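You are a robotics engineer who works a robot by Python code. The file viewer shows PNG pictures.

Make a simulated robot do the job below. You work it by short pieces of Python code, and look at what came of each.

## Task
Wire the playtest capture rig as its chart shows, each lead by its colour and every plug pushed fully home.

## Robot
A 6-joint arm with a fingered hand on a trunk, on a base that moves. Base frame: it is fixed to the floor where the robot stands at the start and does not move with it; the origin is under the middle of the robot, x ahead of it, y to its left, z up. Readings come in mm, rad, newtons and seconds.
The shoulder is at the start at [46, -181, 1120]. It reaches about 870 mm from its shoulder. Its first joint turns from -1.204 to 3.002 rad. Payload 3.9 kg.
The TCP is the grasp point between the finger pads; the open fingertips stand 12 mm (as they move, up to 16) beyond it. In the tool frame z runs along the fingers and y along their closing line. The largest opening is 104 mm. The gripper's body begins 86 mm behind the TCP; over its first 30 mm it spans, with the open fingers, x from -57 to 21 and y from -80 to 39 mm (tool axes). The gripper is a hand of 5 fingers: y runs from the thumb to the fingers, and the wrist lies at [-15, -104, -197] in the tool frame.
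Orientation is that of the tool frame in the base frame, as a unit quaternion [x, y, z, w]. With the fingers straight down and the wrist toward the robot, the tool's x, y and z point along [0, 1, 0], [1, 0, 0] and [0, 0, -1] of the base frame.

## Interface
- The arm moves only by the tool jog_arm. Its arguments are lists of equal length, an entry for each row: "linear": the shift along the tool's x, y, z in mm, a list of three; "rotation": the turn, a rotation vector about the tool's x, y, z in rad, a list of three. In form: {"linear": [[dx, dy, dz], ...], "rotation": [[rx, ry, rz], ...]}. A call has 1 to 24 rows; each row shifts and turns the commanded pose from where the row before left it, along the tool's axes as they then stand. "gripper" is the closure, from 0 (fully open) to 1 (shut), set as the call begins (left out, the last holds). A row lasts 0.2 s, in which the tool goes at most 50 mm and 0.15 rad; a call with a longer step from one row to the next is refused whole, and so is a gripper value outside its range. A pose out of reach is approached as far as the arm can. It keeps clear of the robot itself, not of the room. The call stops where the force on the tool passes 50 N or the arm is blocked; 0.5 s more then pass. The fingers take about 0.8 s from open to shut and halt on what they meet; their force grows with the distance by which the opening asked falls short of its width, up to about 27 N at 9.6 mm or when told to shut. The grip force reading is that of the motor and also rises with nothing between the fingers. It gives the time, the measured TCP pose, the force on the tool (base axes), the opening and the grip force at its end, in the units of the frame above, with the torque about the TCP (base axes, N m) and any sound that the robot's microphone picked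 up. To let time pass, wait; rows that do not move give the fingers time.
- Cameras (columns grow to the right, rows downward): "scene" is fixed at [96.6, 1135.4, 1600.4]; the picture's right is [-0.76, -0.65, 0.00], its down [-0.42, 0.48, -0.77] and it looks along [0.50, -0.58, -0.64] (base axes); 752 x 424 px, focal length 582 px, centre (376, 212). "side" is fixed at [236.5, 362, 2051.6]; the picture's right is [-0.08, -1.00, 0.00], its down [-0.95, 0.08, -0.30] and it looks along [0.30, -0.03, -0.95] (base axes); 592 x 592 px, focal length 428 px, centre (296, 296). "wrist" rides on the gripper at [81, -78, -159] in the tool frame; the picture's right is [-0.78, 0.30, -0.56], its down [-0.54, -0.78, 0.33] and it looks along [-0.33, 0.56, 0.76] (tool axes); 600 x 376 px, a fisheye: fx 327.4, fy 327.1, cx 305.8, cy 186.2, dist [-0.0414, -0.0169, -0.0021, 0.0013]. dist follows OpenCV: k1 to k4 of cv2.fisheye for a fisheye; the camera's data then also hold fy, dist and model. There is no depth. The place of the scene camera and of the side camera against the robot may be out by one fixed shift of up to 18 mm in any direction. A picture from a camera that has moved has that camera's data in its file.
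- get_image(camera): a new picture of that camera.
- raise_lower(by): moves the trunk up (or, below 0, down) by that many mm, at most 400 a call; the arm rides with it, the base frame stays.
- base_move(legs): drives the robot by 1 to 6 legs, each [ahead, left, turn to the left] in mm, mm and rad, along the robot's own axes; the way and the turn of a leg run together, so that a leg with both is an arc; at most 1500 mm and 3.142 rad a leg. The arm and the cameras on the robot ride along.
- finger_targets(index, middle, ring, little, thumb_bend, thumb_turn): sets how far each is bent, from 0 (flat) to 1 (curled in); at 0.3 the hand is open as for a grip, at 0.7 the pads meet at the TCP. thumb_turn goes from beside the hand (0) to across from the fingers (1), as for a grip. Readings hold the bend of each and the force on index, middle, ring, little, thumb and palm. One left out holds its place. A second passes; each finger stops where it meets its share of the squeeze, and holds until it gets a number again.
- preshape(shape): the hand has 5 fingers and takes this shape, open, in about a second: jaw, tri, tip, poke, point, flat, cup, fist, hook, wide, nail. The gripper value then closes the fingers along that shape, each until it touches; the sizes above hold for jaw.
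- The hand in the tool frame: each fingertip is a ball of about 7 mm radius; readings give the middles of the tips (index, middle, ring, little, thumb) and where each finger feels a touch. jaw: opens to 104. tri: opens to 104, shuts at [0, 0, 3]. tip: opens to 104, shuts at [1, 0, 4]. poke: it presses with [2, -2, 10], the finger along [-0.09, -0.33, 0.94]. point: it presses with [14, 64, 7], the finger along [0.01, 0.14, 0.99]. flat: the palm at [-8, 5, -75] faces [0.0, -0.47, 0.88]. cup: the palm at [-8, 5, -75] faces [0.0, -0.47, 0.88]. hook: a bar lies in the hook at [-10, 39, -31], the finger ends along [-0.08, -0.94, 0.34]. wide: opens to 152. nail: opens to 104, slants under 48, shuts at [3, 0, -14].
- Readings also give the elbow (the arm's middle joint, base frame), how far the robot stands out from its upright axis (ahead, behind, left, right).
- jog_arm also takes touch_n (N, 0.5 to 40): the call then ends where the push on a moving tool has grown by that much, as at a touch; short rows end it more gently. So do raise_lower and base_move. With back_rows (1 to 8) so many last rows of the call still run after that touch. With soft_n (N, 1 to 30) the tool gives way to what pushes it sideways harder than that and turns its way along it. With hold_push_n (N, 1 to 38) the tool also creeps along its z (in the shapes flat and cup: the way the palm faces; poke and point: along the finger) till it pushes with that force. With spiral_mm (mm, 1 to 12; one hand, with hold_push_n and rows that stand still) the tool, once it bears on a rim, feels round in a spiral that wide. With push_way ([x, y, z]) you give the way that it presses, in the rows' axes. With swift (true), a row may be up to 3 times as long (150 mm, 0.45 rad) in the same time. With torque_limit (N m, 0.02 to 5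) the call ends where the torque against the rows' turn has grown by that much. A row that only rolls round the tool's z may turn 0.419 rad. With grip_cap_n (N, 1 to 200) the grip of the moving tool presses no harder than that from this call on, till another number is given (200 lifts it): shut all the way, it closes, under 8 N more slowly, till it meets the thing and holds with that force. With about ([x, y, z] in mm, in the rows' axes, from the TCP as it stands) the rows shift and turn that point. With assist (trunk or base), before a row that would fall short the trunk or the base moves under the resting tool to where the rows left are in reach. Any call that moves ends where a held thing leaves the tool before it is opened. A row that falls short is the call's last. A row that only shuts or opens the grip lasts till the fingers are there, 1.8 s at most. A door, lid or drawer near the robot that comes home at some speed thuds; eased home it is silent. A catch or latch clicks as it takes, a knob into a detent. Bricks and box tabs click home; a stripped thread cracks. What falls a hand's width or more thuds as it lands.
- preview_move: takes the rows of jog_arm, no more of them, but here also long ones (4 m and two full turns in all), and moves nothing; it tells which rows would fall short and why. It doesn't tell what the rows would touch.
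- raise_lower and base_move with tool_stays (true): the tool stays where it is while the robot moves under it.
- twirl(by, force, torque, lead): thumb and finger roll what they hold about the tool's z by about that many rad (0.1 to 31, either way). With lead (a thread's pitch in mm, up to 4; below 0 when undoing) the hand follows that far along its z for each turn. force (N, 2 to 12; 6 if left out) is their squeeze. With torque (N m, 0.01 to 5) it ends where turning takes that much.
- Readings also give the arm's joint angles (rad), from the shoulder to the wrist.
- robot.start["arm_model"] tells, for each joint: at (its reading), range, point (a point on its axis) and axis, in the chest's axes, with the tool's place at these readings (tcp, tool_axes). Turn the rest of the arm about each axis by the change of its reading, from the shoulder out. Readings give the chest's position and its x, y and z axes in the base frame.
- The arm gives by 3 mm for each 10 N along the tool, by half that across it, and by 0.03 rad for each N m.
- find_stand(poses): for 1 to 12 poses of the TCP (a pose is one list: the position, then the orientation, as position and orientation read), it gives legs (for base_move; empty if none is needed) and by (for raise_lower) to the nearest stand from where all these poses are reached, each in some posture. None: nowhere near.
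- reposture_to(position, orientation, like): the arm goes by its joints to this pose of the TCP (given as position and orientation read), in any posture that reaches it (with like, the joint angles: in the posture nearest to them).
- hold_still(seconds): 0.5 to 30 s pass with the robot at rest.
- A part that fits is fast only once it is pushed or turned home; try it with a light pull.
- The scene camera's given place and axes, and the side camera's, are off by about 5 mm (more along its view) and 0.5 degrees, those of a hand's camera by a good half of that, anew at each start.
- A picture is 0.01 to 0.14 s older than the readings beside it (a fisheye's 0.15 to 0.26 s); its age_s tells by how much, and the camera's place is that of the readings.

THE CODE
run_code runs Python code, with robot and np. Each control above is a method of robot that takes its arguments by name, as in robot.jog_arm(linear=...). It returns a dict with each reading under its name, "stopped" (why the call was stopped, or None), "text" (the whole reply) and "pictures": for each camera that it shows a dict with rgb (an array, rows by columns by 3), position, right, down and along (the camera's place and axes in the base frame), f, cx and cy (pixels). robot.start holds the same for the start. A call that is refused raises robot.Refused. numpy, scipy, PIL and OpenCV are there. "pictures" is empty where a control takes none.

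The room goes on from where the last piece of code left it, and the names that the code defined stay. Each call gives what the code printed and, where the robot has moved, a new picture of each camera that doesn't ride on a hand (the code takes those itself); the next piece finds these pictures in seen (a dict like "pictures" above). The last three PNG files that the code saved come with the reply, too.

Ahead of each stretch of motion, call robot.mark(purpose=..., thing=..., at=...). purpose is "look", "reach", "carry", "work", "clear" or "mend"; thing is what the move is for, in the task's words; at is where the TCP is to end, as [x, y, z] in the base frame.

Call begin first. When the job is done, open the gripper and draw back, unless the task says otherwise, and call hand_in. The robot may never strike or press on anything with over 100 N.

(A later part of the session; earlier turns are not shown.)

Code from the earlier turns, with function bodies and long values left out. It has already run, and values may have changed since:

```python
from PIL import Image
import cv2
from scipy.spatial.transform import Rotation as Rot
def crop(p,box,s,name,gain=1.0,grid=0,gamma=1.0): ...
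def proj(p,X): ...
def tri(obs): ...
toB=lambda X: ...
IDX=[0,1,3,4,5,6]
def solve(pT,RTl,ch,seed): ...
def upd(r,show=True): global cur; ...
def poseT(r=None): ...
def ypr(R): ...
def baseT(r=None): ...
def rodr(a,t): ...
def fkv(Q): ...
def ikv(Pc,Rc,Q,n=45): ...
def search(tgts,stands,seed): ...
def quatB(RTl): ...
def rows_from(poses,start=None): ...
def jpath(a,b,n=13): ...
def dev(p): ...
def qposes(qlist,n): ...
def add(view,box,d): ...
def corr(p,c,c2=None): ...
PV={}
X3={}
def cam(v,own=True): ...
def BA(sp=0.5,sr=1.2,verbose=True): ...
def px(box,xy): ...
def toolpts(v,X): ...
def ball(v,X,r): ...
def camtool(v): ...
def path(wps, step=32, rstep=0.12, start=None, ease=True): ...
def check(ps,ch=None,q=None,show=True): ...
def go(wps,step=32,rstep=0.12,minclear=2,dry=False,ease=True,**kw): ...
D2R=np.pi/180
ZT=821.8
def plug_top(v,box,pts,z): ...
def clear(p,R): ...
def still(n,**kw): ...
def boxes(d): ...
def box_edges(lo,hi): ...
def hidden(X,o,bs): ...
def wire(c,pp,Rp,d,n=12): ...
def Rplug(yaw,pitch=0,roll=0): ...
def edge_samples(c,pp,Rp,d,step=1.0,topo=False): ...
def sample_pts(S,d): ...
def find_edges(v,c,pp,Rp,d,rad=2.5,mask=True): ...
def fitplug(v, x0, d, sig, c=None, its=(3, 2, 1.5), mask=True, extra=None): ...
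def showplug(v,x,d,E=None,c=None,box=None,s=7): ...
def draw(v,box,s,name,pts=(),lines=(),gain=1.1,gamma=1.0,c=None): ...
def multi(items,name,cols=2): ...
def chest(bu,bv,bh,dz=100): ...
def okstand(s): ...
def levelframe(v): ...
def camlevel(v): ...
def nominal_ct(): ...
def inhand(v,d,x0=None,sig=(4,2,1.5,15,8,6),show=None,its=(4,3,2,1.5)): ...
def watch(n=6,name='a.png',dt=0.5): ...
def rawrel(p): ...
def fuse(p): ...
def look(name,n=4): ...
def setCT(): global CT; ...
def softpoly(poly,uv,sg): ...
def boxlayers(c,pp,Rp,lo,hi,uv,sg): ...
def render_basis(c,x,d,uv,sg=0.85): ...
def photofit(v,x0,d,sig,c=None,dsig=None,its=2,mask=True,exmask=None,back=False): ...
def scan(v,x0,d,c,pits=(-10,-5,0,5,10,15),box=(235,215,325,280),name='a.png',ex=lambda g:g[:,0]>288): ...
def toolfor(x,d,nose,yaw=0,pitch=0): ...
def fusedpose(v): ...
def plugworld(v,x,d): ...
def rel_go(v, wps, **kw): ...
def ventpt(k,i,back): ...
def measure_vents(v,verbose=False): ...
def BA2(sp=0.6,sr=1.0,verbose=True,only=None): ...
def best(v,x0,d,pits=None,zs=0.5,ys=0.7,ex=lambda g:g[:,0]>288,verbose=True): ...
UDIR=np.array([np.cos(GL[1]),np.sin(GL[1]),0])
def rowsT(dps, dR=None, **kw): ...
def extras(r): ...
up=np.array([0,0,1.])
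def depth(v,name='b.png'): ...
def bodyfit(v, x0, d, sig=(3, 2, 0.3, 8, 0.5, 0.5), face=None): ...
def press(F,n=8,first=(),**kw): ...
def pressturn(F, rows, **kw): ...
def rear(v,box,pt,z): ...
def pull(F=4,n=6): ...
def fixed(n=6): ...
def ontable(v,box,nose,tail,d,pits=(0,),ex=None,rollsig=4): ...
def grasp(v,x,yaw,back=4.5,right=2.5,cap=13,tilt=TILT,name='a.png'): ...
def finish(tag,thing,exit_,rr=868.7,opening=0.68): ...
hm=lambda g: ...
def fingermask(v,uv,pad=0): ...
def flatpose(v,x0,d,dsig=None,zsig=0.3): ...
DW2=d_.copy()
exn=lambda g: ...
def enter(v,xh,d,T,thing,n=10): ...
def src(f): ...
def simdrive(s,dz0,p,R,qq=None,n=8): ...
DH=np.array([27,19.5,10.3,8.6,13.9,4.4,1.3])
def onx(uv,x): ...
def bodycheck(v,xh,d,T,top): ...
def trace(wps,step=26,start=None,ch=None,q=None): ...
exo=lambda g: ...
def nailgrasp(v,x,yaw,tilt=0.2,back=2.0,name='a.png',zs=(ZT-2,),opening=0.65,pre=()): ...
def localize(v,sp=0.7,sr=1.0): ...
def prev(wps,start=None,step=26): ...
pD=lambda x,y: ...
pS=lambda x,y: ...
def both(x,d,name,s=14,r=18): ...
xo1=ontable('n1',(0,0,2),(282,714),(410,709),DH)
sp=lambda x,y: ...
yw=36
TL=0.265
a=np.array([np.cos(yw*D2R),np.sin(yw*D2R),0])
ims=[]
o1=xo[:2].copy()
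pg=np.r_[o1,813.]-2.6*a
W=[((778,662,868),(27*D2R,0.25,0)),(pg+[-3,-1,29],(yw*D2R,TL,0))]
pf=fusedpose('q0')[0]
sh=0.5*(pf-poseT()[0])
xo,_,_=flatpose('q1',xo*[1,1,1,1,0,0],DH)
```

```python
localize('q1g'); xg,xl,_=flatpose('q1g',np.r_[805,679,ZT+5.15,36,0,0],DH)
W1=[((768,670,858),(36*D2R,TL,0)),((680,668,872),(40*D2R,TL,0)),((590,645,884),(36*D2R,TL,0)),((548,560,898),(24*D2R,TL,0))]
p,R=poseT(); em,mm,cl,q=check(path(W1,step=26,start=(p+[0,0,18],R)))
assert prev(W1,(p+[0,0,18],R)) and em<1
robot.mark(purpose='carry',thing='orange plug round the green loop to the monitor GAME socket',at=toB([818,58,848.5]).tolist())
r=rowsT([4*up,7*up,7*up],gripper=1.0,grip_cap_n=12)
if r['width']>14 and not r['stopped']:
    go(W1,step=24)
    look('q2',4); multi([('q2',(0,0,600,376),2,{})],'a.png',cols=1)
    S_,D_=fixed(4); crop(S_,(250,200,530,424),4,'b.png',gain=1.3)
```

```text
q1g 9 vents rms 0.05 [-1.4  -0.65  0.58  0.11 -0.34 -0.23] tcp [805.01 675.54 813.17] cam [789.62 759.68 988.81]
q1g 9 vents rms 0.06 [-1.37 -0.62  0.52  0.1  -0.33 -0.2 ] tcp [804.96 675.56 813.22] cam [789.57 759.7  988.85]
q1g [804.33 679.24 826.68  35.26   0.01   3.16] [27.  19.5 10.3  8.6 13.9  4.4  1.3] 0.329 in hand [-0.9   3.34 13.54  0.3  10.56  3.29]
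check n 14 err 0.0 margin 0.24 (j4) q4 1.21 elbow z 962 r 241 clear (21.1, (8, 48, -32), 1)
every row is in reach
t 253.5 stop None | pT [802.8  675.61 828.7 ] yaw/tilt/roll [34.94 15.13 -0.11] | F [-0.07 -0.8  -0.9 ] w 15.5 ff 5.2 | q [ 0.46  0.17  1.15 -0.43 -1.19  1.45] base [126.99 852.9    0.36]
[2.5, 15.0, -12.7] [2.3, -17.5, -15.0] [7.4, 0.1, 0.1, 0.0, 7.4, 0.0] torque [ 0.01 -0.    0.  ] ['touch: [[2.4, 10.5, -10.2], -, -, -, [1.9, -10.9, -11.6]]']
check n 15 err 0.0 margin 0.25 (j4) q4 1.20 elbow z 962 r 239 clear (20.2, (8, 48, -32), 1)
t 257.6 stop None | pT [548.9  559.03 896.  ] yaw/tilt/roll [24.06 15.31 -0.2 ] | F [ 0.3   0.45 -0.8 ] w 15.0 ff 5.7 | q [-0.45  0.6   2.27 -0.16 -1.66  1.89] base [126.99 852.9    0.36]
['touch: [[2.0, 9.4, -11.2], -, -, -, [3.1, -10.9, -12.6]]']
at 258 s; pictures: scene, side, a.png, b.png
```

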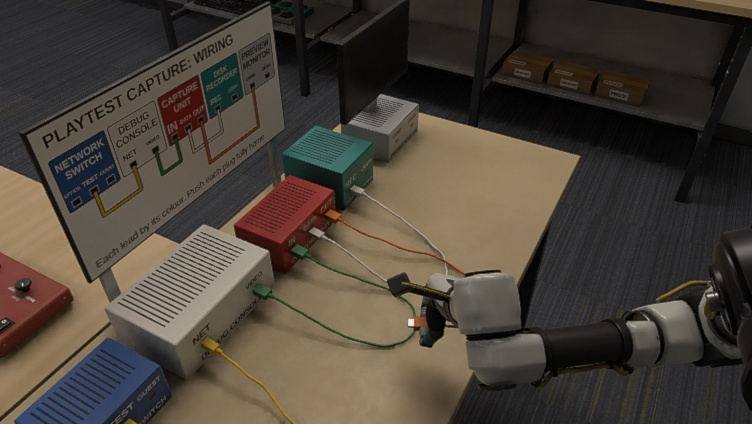

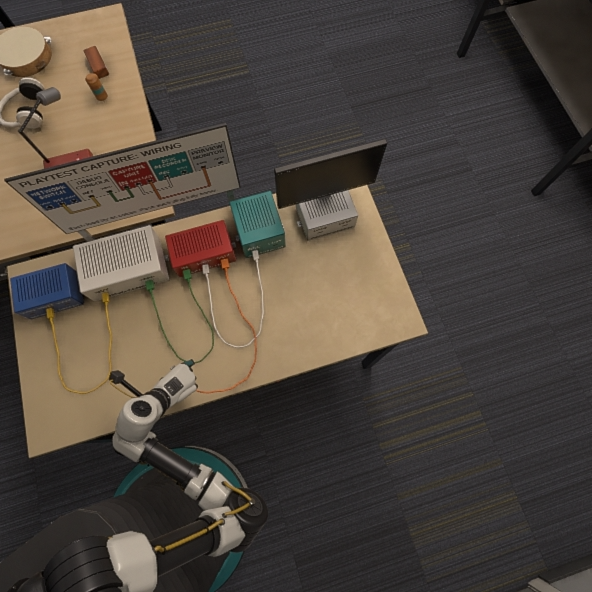

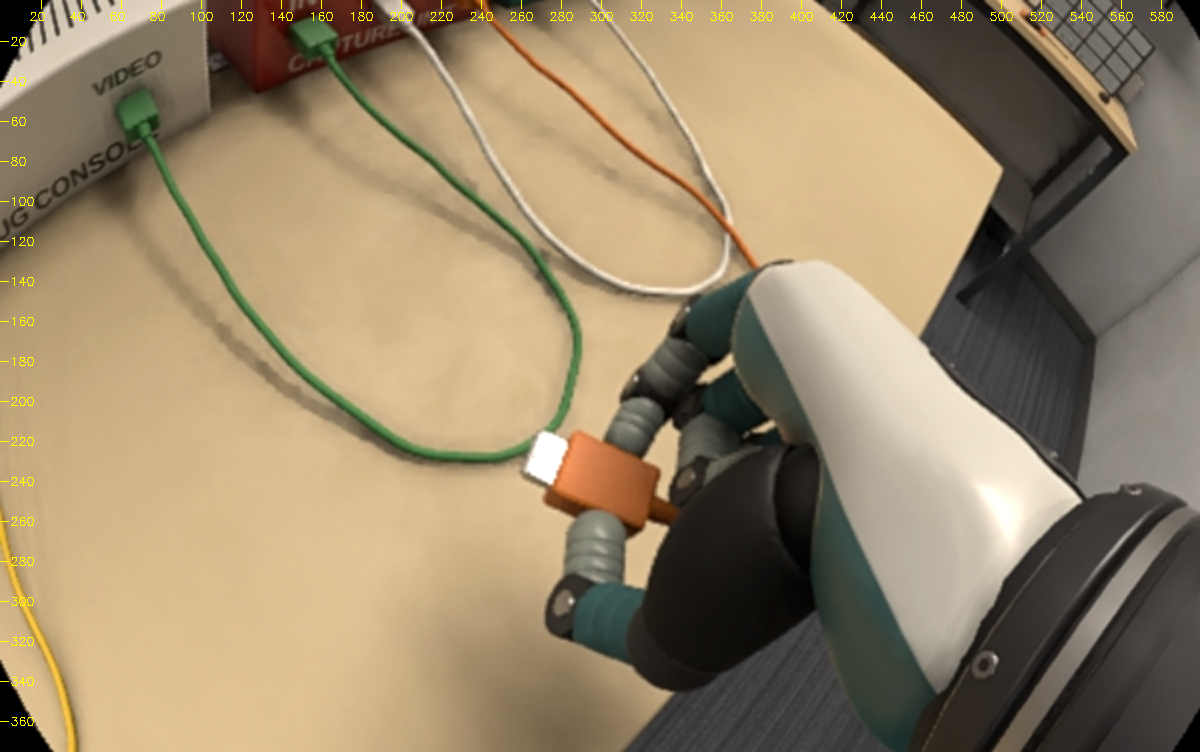

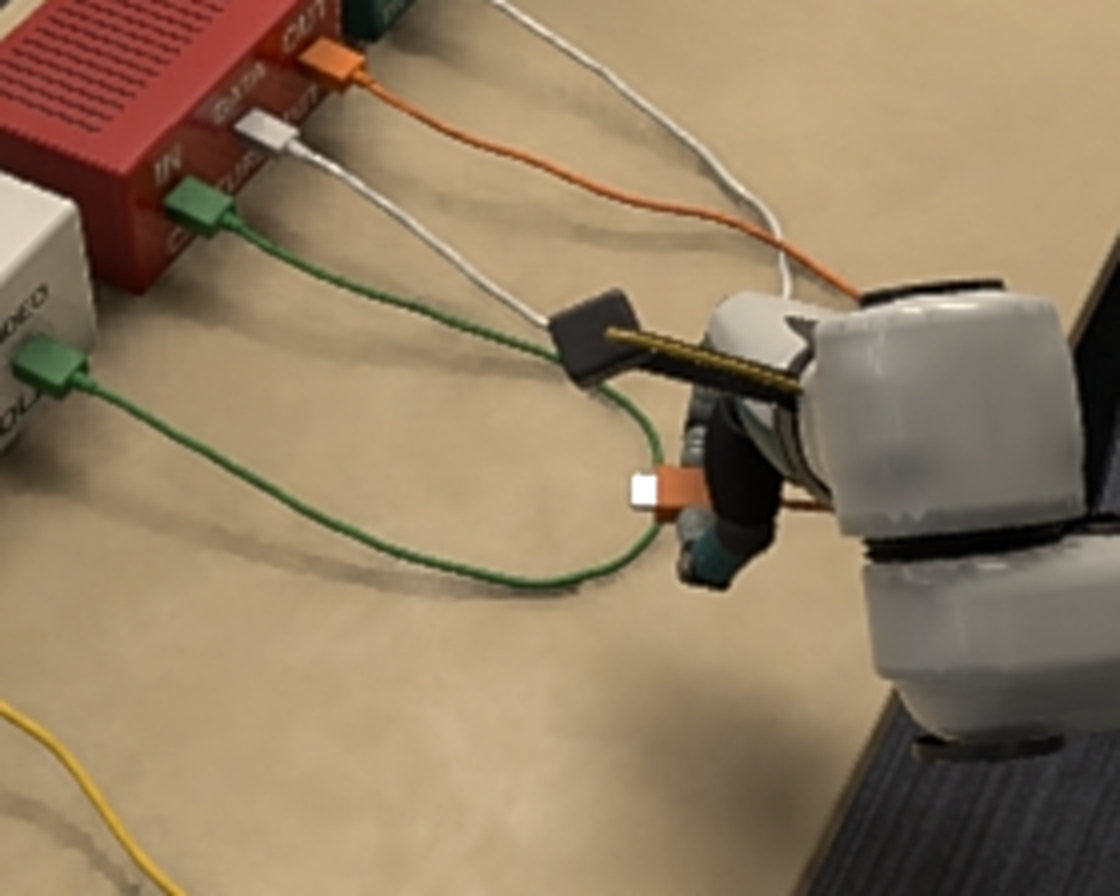

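```python
b0=baseT(); p,R=poseT(); Rz=lambda t:Rot.from_euler('z',t).as_matrix()
for s in ((215,430,0.42,160),(215,400,0.36,160),(215,460,0.36,160),(220,440,0.3,160),(210,480,0.36,160),(225,480,0.25,160)):
    dh=s[2]-b0[2]; pr=np.r_[s[:2],0]+Rz(dh)@(p-np.r_[b0[:2],0]); Rr_=Rz(dh)@R; ch=chest(*s)
    W=[((710,90,872),(6*D2R,TL,0)),((756,59,850),(-1*D2R,TL,0)),((826,59,848),(-2*D2R,TL,0)),((836,59,848),(-7*D2R,TL+0.02,0))]
    ps=path(W,step=26,start=(pr,Rr_)); print(s,pr.round()); em,mm,cl,q=check(ps,ch=ch); print('   ',q[IDX], 'max q2',max(solve(pp,RR,ch,q)[0][1] for pp,RR in ps[:8]).round(2))
```

```text
(215, 430, 0.42, 160) [655. 164. 896.]
check n 11 err 0.0 margin 0.29 (j4) q4 1.21 elbow z 1022 r 377 clear (3.1, (2, -42, -26), 4)
    [ 0.3   0.54  1.21 -0.18 -1.55  2.04] max q2 0.72
(215, 400, 0.36, 160) [638. 108. 896.]
check n 10 err 0.0 margin 0.26 (j6) q4 1.15 elbow z 992 r 327 clear (3.1, (2, -42, -26), 4)
    [ 0.41  0.39  1.15 -0.33 -1.55  2.  ] max q2 0.56
(215, 460, 0.36, 160) [638. 168. 896.]
check n 12 err 0.0 margin 0.29 (j4) q4 1.11 elbow z 1022 r 377 clear (3.1, (2, -42, -26), 4)
    [ 0.38  0.51  1.11 -0.22 -1.48  1.98] max q2 0.73
(220, 440, 0.3, 160) [625. 123. 896.]
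check n 11 err 0.0 margin 0.31 (j4) q4 1.09 elbow z 1000 r 342 clear (3.1, (2, -42, -26), 4)
    [ 0.44  0.4   1.09 -0.33 -1.48  1.94] max q2 0.59
(210, 480, 0.36, 160) [633. 188. 896.]
check n 12 err 0.0 margin 0.29 (j4) q4 1.05 elbow z 1030 r 387 clear (3.1, (2, -42, -26), 4)
    [ 0.4   0.54  1.05 -0.19 -1.43  1.96] max q2 0.83
(225, 480, 0.25, 160) [613. 143. 896.]
check n 12 err 0.0 margin 0.30 (j4) q4 1.02 elbow z 1009 r 358 clear (3.1, (2, -42, -26), 4)
    [ 0.49  0.42  1.02 -0.32 -1.41  1.9 ] max q2 0.62
at 258 s; pictures: none, as the robot has not moved
```

```python
def drive2(pts,**kw):
    b=baseT(); legs=[]
    for u,v,h in pts:
        d_=Rz(-b[2])@np.array([u-b[0],v-b[1],0]); dh=h-b[2]; leg=Rz(-dh/2)@d_/np.sinc(dh/2/np.pi); legs.append([float(leg[0]),float(leg[1]),float(dh)]); b=np.array([u,v,h])
    return upd(robot.base_move(legs=legs,**kw))
robot.mark(purpose='carry',thing='orange plug to the monitor GAME socket',at=toB([818,58,848.5]).tolist())
r=drive2([(215,700,0.37),(215,470,0.38)]); extras(r)
look('q3',4); multi([('q3',(0,0,600,376),2,{})],'a.png',cols=1)
S_,D_=fixed(4); crop(D_,(170,220,390,420),5,'b.png',gain=1.2)
```

```text
t 261.7 stop None | pT [641.17 182.7  897.5 ] yaw/tilt/roll [24.89 15.3  -0.31] | F [-0.12 -0.08  0.  ] w 15.0 ff 4.8 | q [-0.45  0.6   2.27 -0.16 -1.66  1.89] base [217.24 472.     0.37]
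[2.5, 15.0, -12.7] [2.3, -17.5, -15.0] [6.9, 0.0, 0.1, 0.0, 7.1, 0.0] torque [-0.02 -0.01 -0.01] ['touch: [[1.3, 9.7, -11.4], -, -, -, [2.4, -11.2, -13.1]]']
at 262 s; pictures: scene, side, a.png, b.png
```

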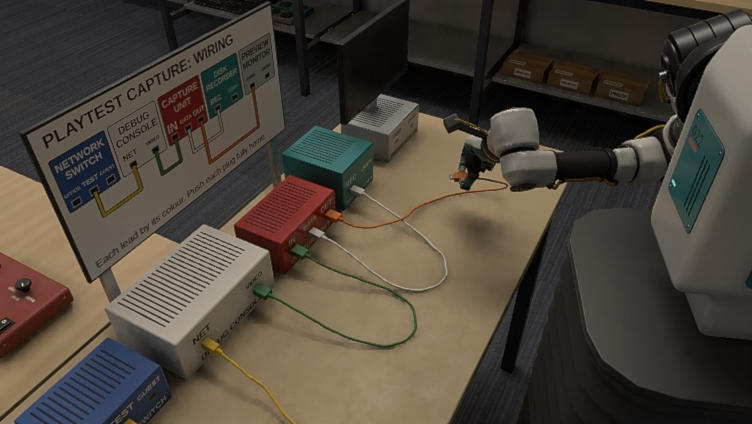

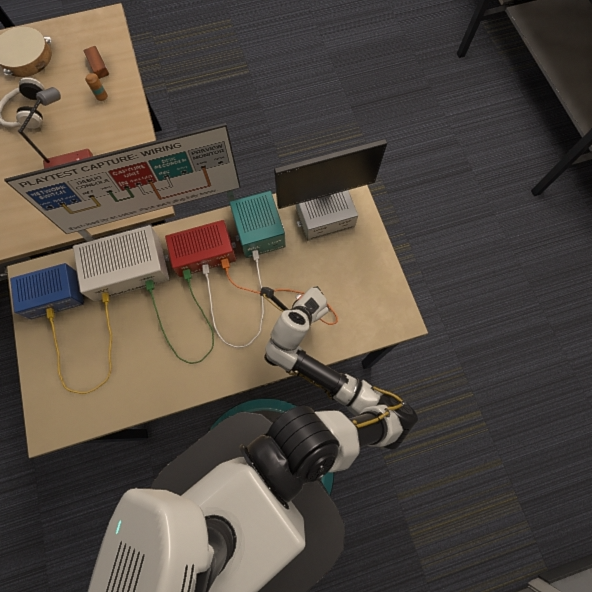

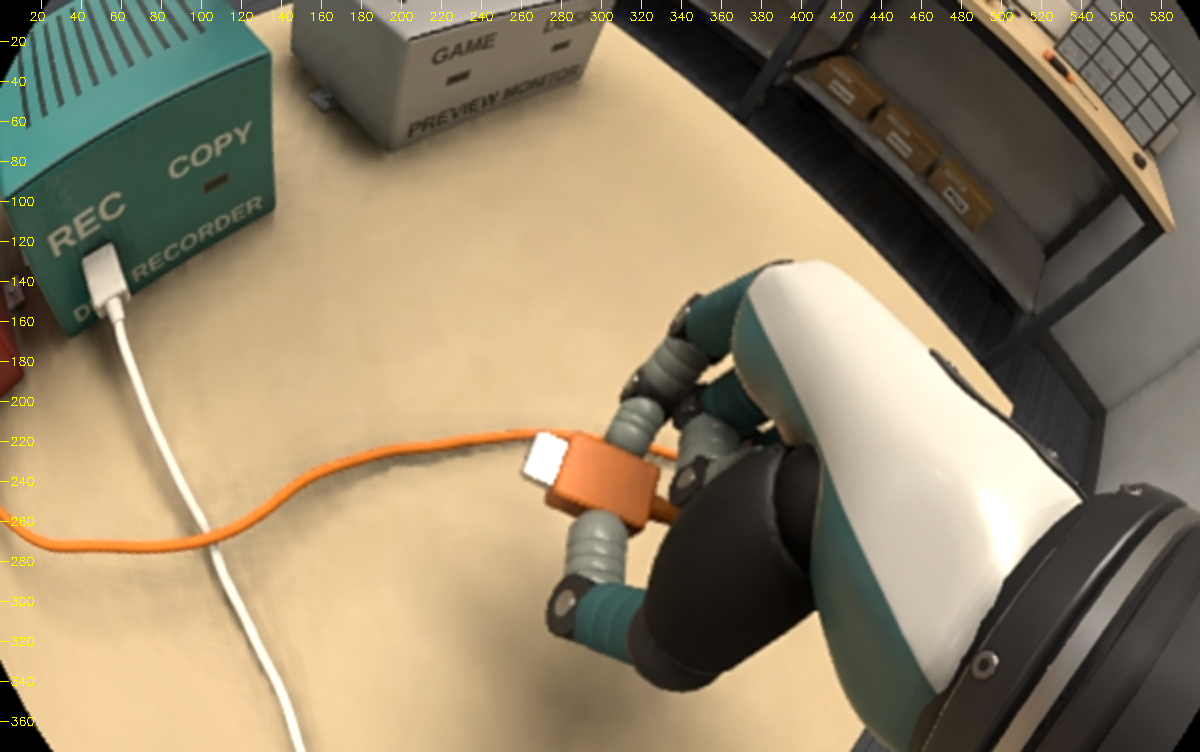

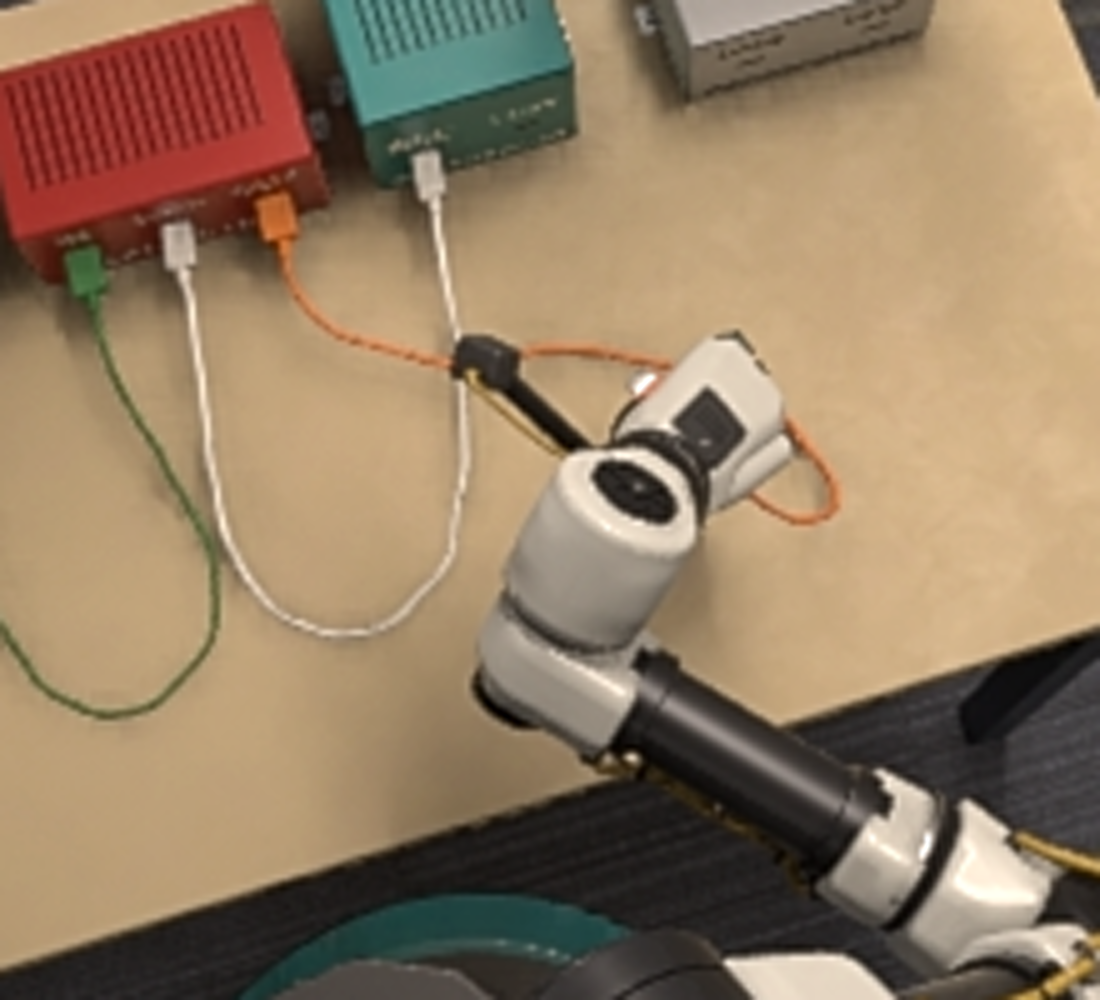

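```python
W=[((712,92,878),(8*D2R,TL,0)),((756,59,850),(-1*D2R,TL,0))]
assert prev(W)
go(W,step=22)
look('q4',6); localize('q4')
m=proj(cam('q4'),X3['GAME']); b3=(int(m[0])-40,int(m[1])-35,int(m[0])+40,int(m[1])+35); print(b3)
xh=best('q4',np.array([-0.9,2.4,13.3,0.3,10.6,3]),DH,pits=(2,5,8,11,14),zs=0.3,ys=1.2,ex=exo)
multi([('q4',b3,9,{'pts':[X3['GAME']]}),showplug('q4',xh,DH,c=camlevel('q4'))],'a.png')
multi([('q4',(0,0,600,376),2,{})],'b.png',cols=1)
S_,D_=fixed(8); VS4=(S_,D_)
Image.fromarray(np.hstack([crop(D_,(240,130,400,330),5,None,gain=1.3,grid=20),crop(S_,(320,0,480,200),5,None,gain=1.6,grid=20)])).save('c.png')
```

```text
every row is in reach
check n 10 err 0.0 margin 0.27 (j4) q4 1.58 elbow z 1033 r 385 clear (84.2, (6, 30, -18), 4)
t 264.7 stop None | pT [755.96  59.63 849.5 ] yaw/tilt/roll [-0.82 15.12 -0.15] | F [-0.63 -0.07 -0.9 ] w 14.9 ff 5.5 | q [-0.06  0.7   1.61  0.   -1.59  2.08] base [217.24 472.     0.37]
['touch: [[1.8, 9.9, -10.4], -, -, -, [2.4, -10.4, -11.7]]']
q4 14 vents rms 0.08 [ 0.32 -0.13 -0.21 -0.35  0.27  0.57] tcp [755.59  59.97 849.78] cam [ 792.66  137.07 1025.41]
q4 14 vents rms 0.09 [ 0.33 -0.12 -0.18 -0.2   0.21  0.39] tcp [755.59  59.93 849.76] cam [ 792.64  137.06 1025.39]
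(115, 139, 195, 209)
2 [-0.42  2.06 13.25 -2.36  2.01  5.71] 0.1679 world [779.47  60.76 859.55] [-3.26 -8.62  5.11]
5 [-0.17  2.11 13.2  -1.17  5.    6.29] 0.1675 world [779.88  61.27 860.59] [-2.04 -5.64  5.92]
8 [-0.19  2.23 13.23 -0.16  8.01  6.58] 0.1619 world [779.95  61.77 861.77] [-1.02 -2.64  6.4 ]
11 [-0.02  2.4  13.08  0.29 11.    6.86] 0.1584 world [780.13  62.12 862.75] [-0.56  0.35  6.75]
14 [ 0.24  2.55 12.83  0.61 13.98  6.84] 0.1693 world [780.3   62.38 863.61] [-0.25  3.34  6.79]
at 265 s; pictures: scene, side, a.png, b.png, c.png
```

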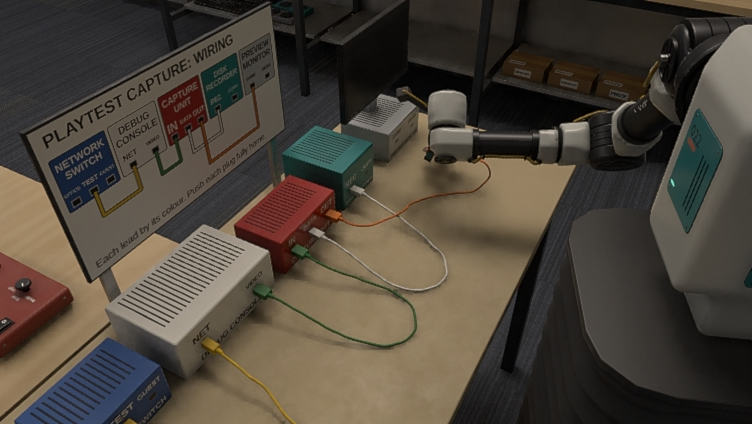

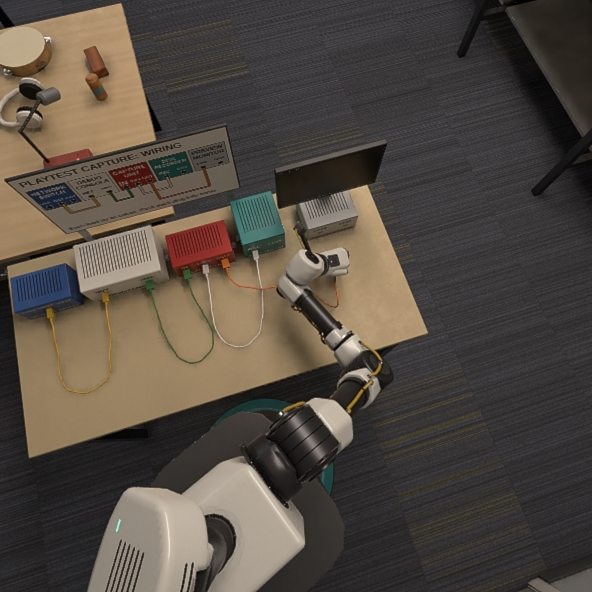

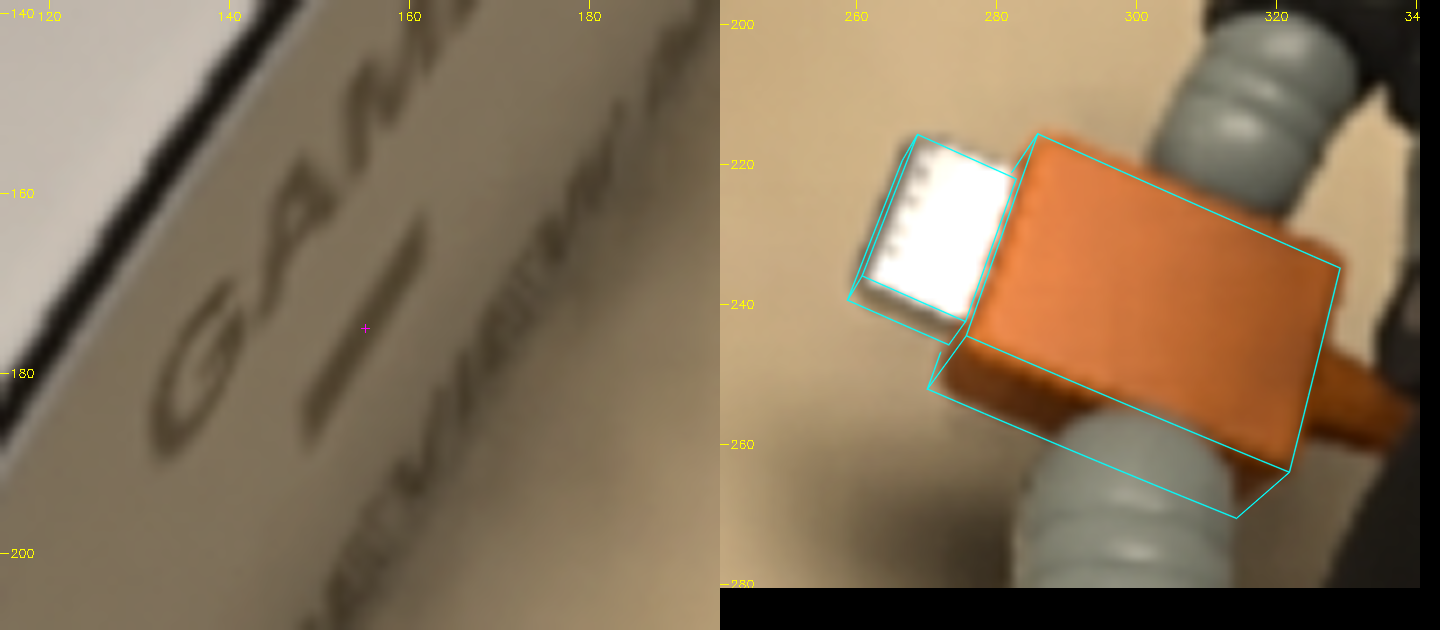

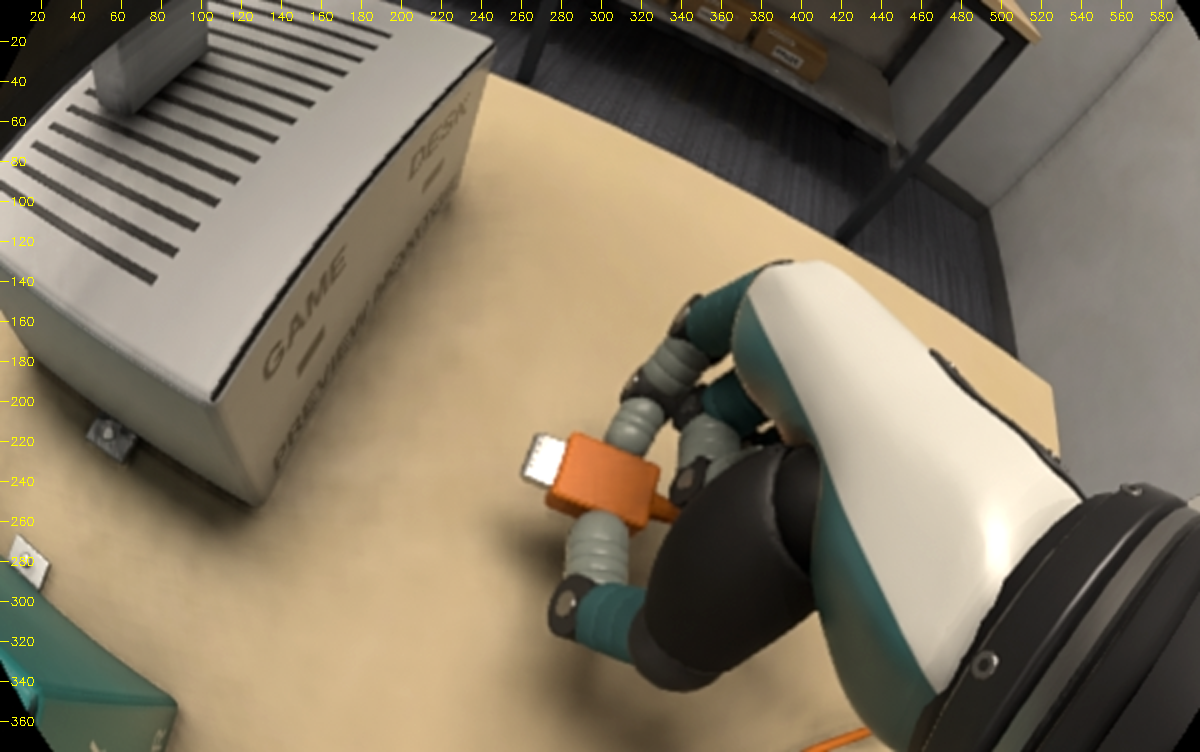

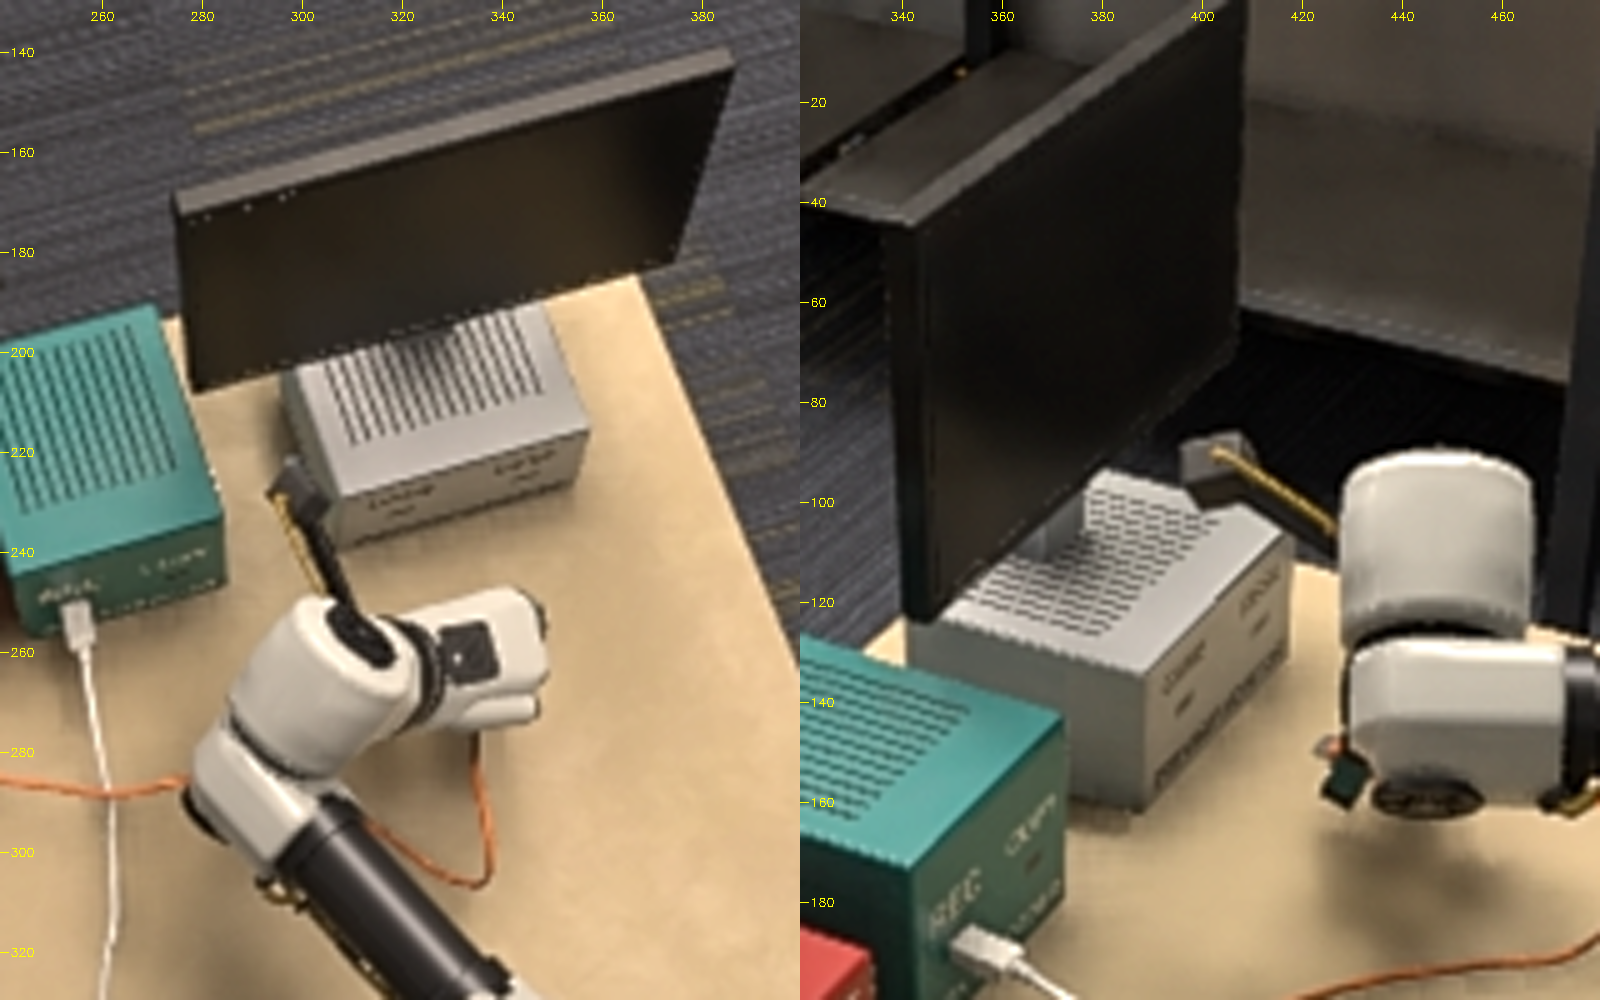

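```python
dD=lambda x,y:(240+x/5,130+y/5); dS=lambda x,y:(320+(x-800)/5,y/5)
print('screen BL',tri([(D_,dD(193,391)),(S_,dS(935,620))]),'TL',tri([(D_,dD(178,214)),(S_,dS(915,226))]),'BR',tri([(D_,dD(675,262)),(S_,dS(1238,345))]))
c=cam('q4'); Rc=np.stack([c['right'],c['down'],c['along']],1); print(c['position'])
ims=[]
for half,dep,fr in ((12,24,0),):
    cs=np.array([[sx*half,sy*half,sz] for sx in (-1,1) for sy in (-1,1) for sz in (-dep,fr)])@Rc.T+c['position']; print('corner max u',cs[:,0].max()-c['position'][0])
    for cc in (D_,S_):
        m=proj(cc,c['position']).astype(int); box=np.array([m[0]-16,m[1]-16,m[0]+16,m[1]+16]); a_=crop(cc,tuple(box),20,None,1.8); b_=a_.copy()
        for i in range(8):
            for j in range(i):
                if bin(i^j).count('1')==1: cv2.polylines(a_,[((proj(cc,cs[[i,j]])-box[:2])*20).round().astype(np.int32)],False,(0,255,255),1,cv2.LINE_AA)
        ims.append(np.hstack([a_,b_]))
Image.fromarray(np.vstack(ims)).save('a.png')
```

```text
screen BL (array([918.45, 168.59, 945.53]), [1.69, 1.69]) TL (array([ 918.96,  169.33, 1124.13]), [0.85, 0.85]) BR (array([ 915.96, -127.32,  946.7 ]), [0.02, 0.02])
[ 792.64  137.06 1025.39]
corner max u 19.007278941446543
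at 265 s; pictures: a.png
```

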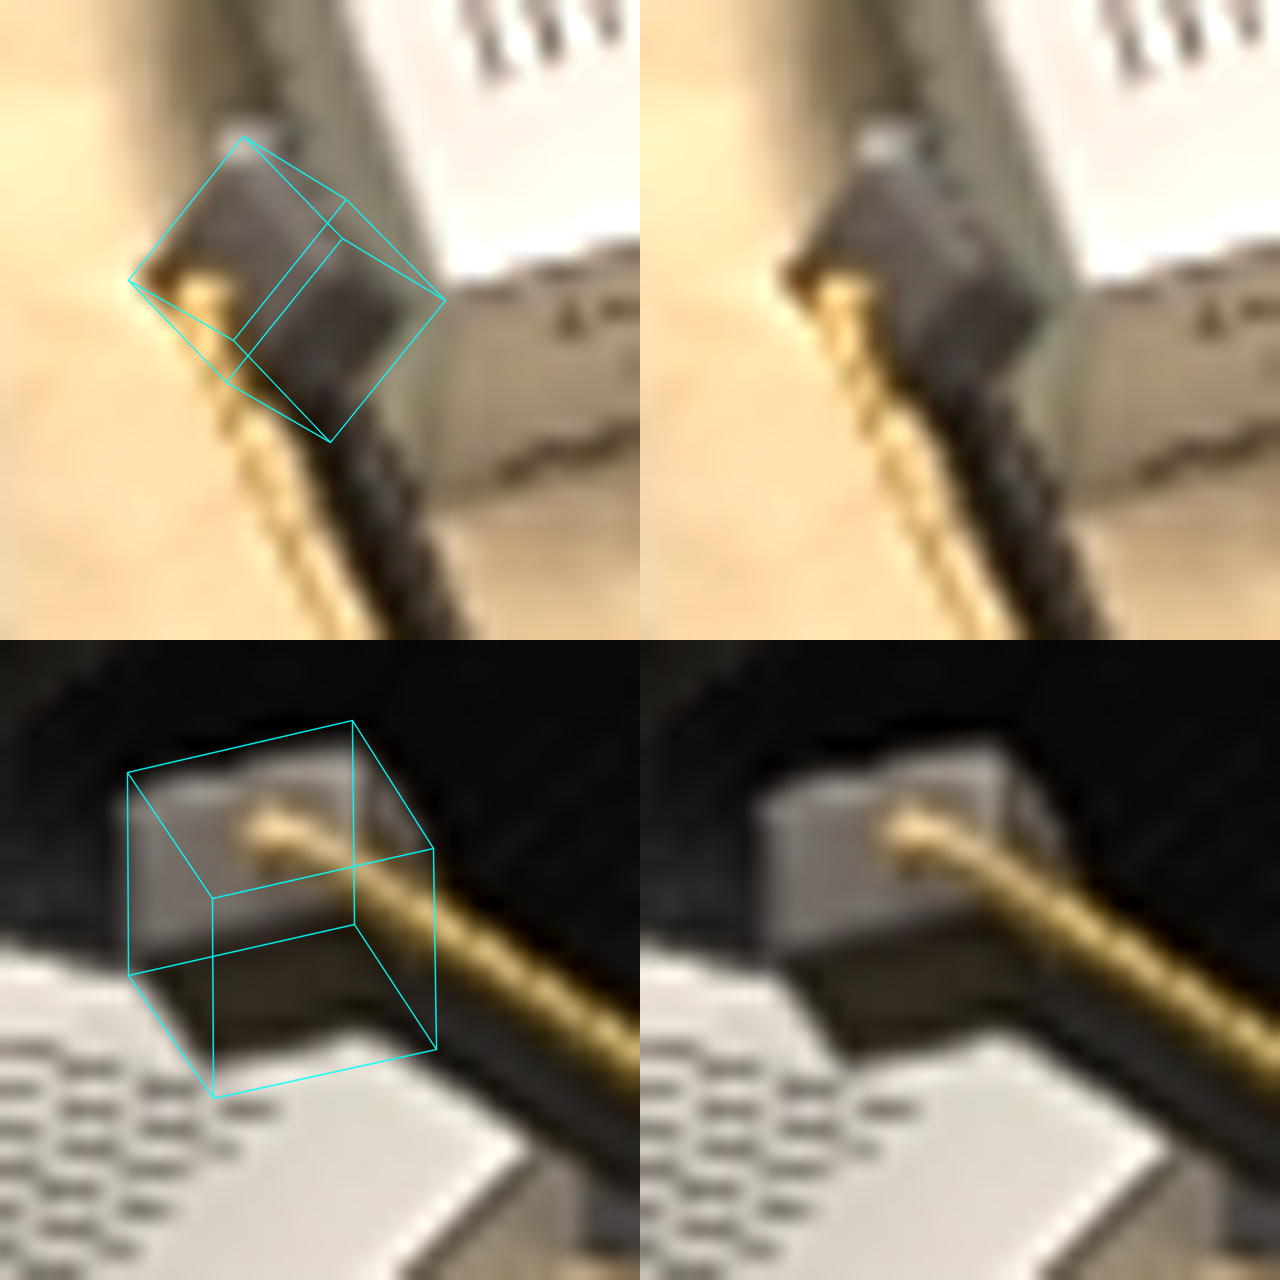

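```python
add('q4',(115,139,9),{'GAME':(364.5,333)})
BA2(verbose=False); print({k:X3[k] for k in ('OUT','VIDEO','IN','GAME')},PV['q4'],fusedpose('q4')[0])
xh=np.array([0.0,2.4,13.1,0.3,11.3,3.0])
T=X3['GAME'].copy(); T[2]=861.8
print(toolfor(xh,DH,T-9*UDIR,yaw=-1))
rel_go('q4',[toolfor(xh,DH,T-9*UDIR,yaw=-1)],step=18)
look('q5',6); localize('q5')
xh2=best('q5',xh,DH,pits=(5,8,11,14,17),zs=0.3,ys=1.2,ex=exo); print(plugworld('q5',xh,DH)[0]-T)
multi([('q5',(215,185,345,305),6,{'pts':[T]}),showplug('q5',xh2,DH,c=camlevel('q5'))],'a.png'); print(T)
```

```text
{'OUT': array([850.5 , 363.17, 861.74]), 'VIDEO': array([851.61, 591.54, 861.91]), 'IN': array([851.09, 479.3 , 861.88]), 'GAME': array([848.57,  60.83, 861.92])} [ 0.2  -0.23  0.04 -0.14  0.22  0.38] [755.72  59.75 849.6 ]
(array([814.85,  58.24, 849.1 ]), array([-0.02,  0.25, -0.05]))
check n 5 err 0.0 margin 0.43 (j6) q4 1.28 elbow z 1022 r 380 clear (25.1, (6, 30, -18), 4)
t 266.6 stop None | pT [815.1   58.52 848.4 ] yaw/tilt/roll [-1.29 14.49 -2.92] | F [-0.25 -0.66  0.7 ] w 14.9 ff 5.9 | q [ 0.23  0.58  1.29 -0.18 -1.52  1.92] base [217.24 472.     0.37]
['touch: [[1.2, 9.9, -10.9], -, -, -, [2.5, -10.5, -12.4]]']
q5 14 vents rms 0.11 [ 0.76 -0.97  0.47  0.09  0.3   0.24] tcp [815.05  58.13 848.88] cam [ 855.06  143.07 1019.98]
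q5 14 vents rms 0.11 [ 0.78 -0.95  0.44  0.1   0.28  0.2 ] tcp [815.03  58.16 848.91] cam [ 855.03  143.1  1020.01]
5 [-0.41  1.63 12.92 -0.14  5.04  5.26] 0.2413 world [839.17  59.71 859.13] [-1.75 -6.3   2.35]
8 [-0.38  1.94 12.79  0.03  8.01  6.33] 0.2171 world [839.29  60.13 860.12] [-1.43 -3.34  3.47]
11 [-0.18  2.22 12.64  0.21 10.99  7.03] 0.2143 world [839.5   60.52 861.06] [-1.1  -0.37  4.21]
14 [ 0.1   2.39 12.49  0.68 13.98  7.17] 0.2286 world [839.72  60.91 862.  ] [-0.5   2.59  4.44]
17 [ 0.41  2.54 12.35  1.15 16.98  7.07] 0.2512 world [839.92  61.27 862.94] [0.1  5.56 4.42]
[-8.8  -0.08 -0.21]
[848.57  60.83 861.8 ]
at 267 s; pictures: scene, side, a.png
```

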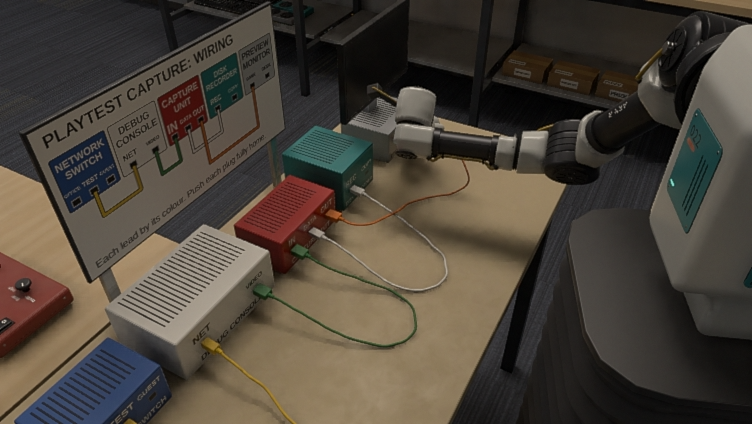

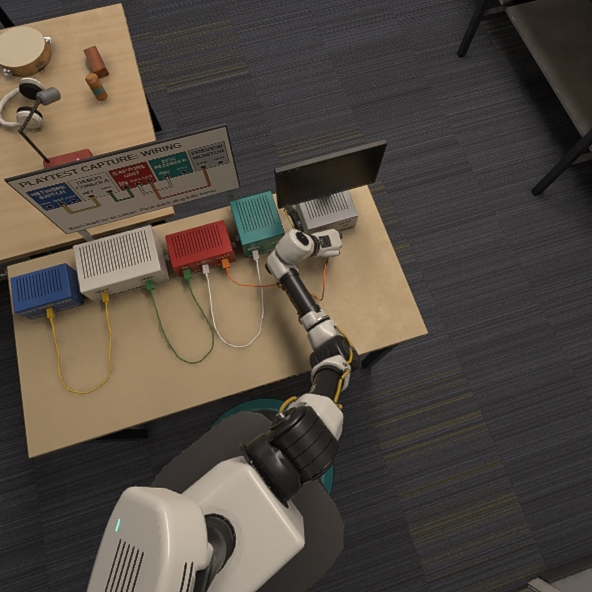

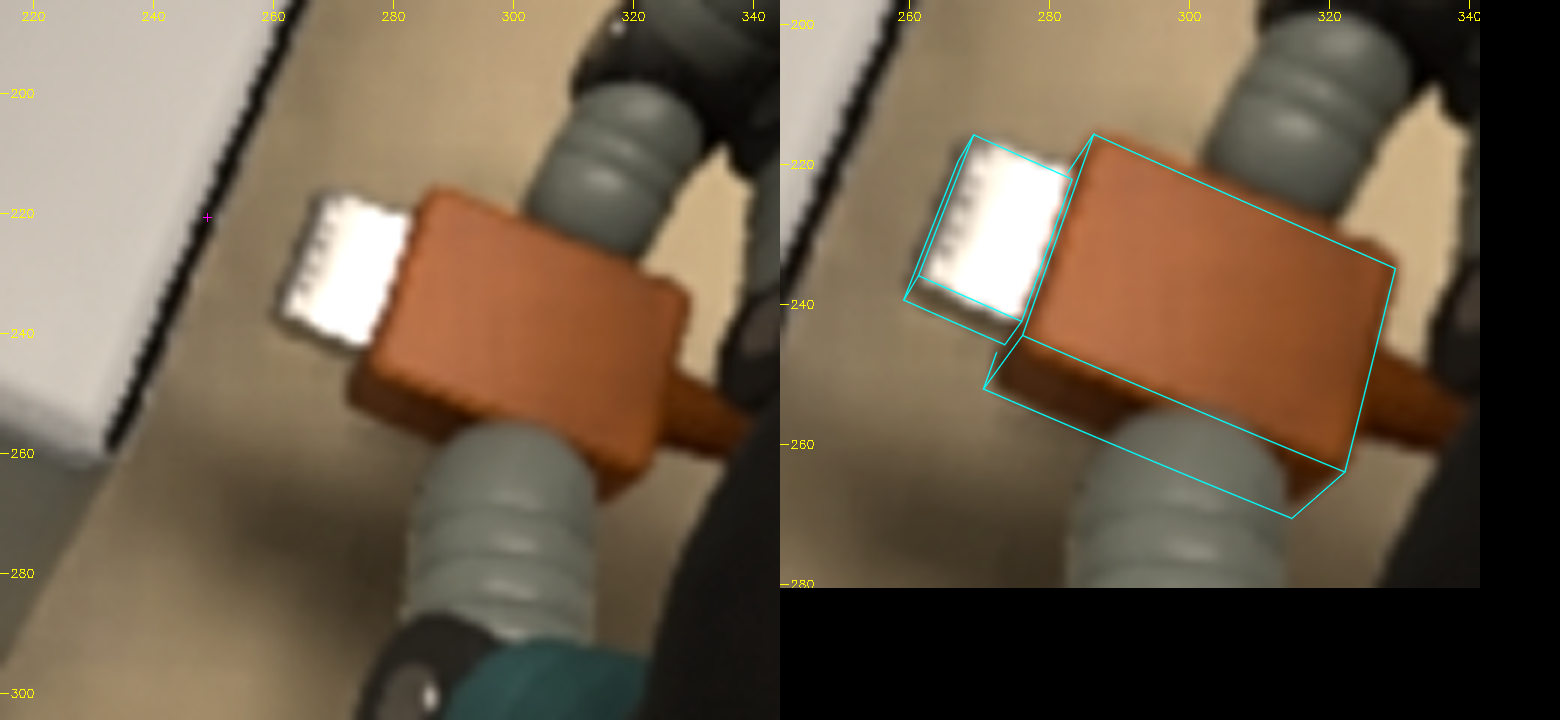

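```python
xh=np.array([-0.1,2.3,13.1,0.3,11.0,2.4])
enter('q5',xh,DH,T,'orange plug into GAME')
xb=bodycheck('q5e',xh,DH,T,901)
```

```text
check n 2 err 0.0 margin 0.51 (j6) q4 1.25 elbow z 1023 r 380 clear (19.2, (6, 30, -18), 4)
t 267.5 stop None | pT [820.76  57.28 848.9 ] yaw/tilt/roll [-1.37 14.76 -2.59] | F [0.38 0.33 0.  ] w 14.9 ff 5.1 | q [ 0.25  0.58  1.27 -0.17 -1.5   1.92] base [217.24 472.     0.37]
['touch: [[1.3, 10.3, -11.0], -, -, -, [1.7, -10.7, -11.5]]']
t 269.1 stop stopped in row 5: the force on the tool changed by as much as was asked; the commanded pose now lies on the row's line, as far along as the tool got | pT [824.43  57.19 848.9 ] yaw/tilt/roll [-1.37 14.76 -2.59] | F [-2.32  0.61  0.3 ] w 14.9 ff 7.2 | q [ 0.27  0.57  1.24 -0.18 -1.49  1.92] base [217.24 472.     0.37]
[2.5, 15.0, -12.7] [2.3, -17.5, -15.0] [7.2, 0.0, 0.0, 0.0, 7.5, 0.0] torque [-0.02 -0.05 -0.03] ['touch: [[1.7, 10.5, -11.3], -, -, -, [1.8, -11.0, -12.4]]', "stopped in row 5: the force on the tool changed by as much as was asked; the commanded pose now lies on the row's line, as far along as the tool got"]
q5e 14 vents rms 0.08 [ 0.25 -0.43 -0.91  0.21  0.42  0.55] tcp [824.68  57.55 849.56] cam [ 863.8   141.71 1021.25]
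q5e 14 vents rms 0.08 [ 0.26 -0.43 -0.86  0.26  0.31  0.38] tcp [824.68  57.52 849.53] cam [ 863.79  141.68 1021.22]
nose if unmoved [ 0.68 -0.91  0.48] [-1.09 -0.03 -0.16]
q5e body [826.73  59.94 862.3   -0.69  -0.39  -0.35] front [840.23  59.78 862.2 ]
unmoved [827.16  60.34 862.29] [-1.09 -0.03 -0.16] | fitted nose [ 0.26 -1.16  0.35]
at 269 s; pictures: scene, side, b.png
```

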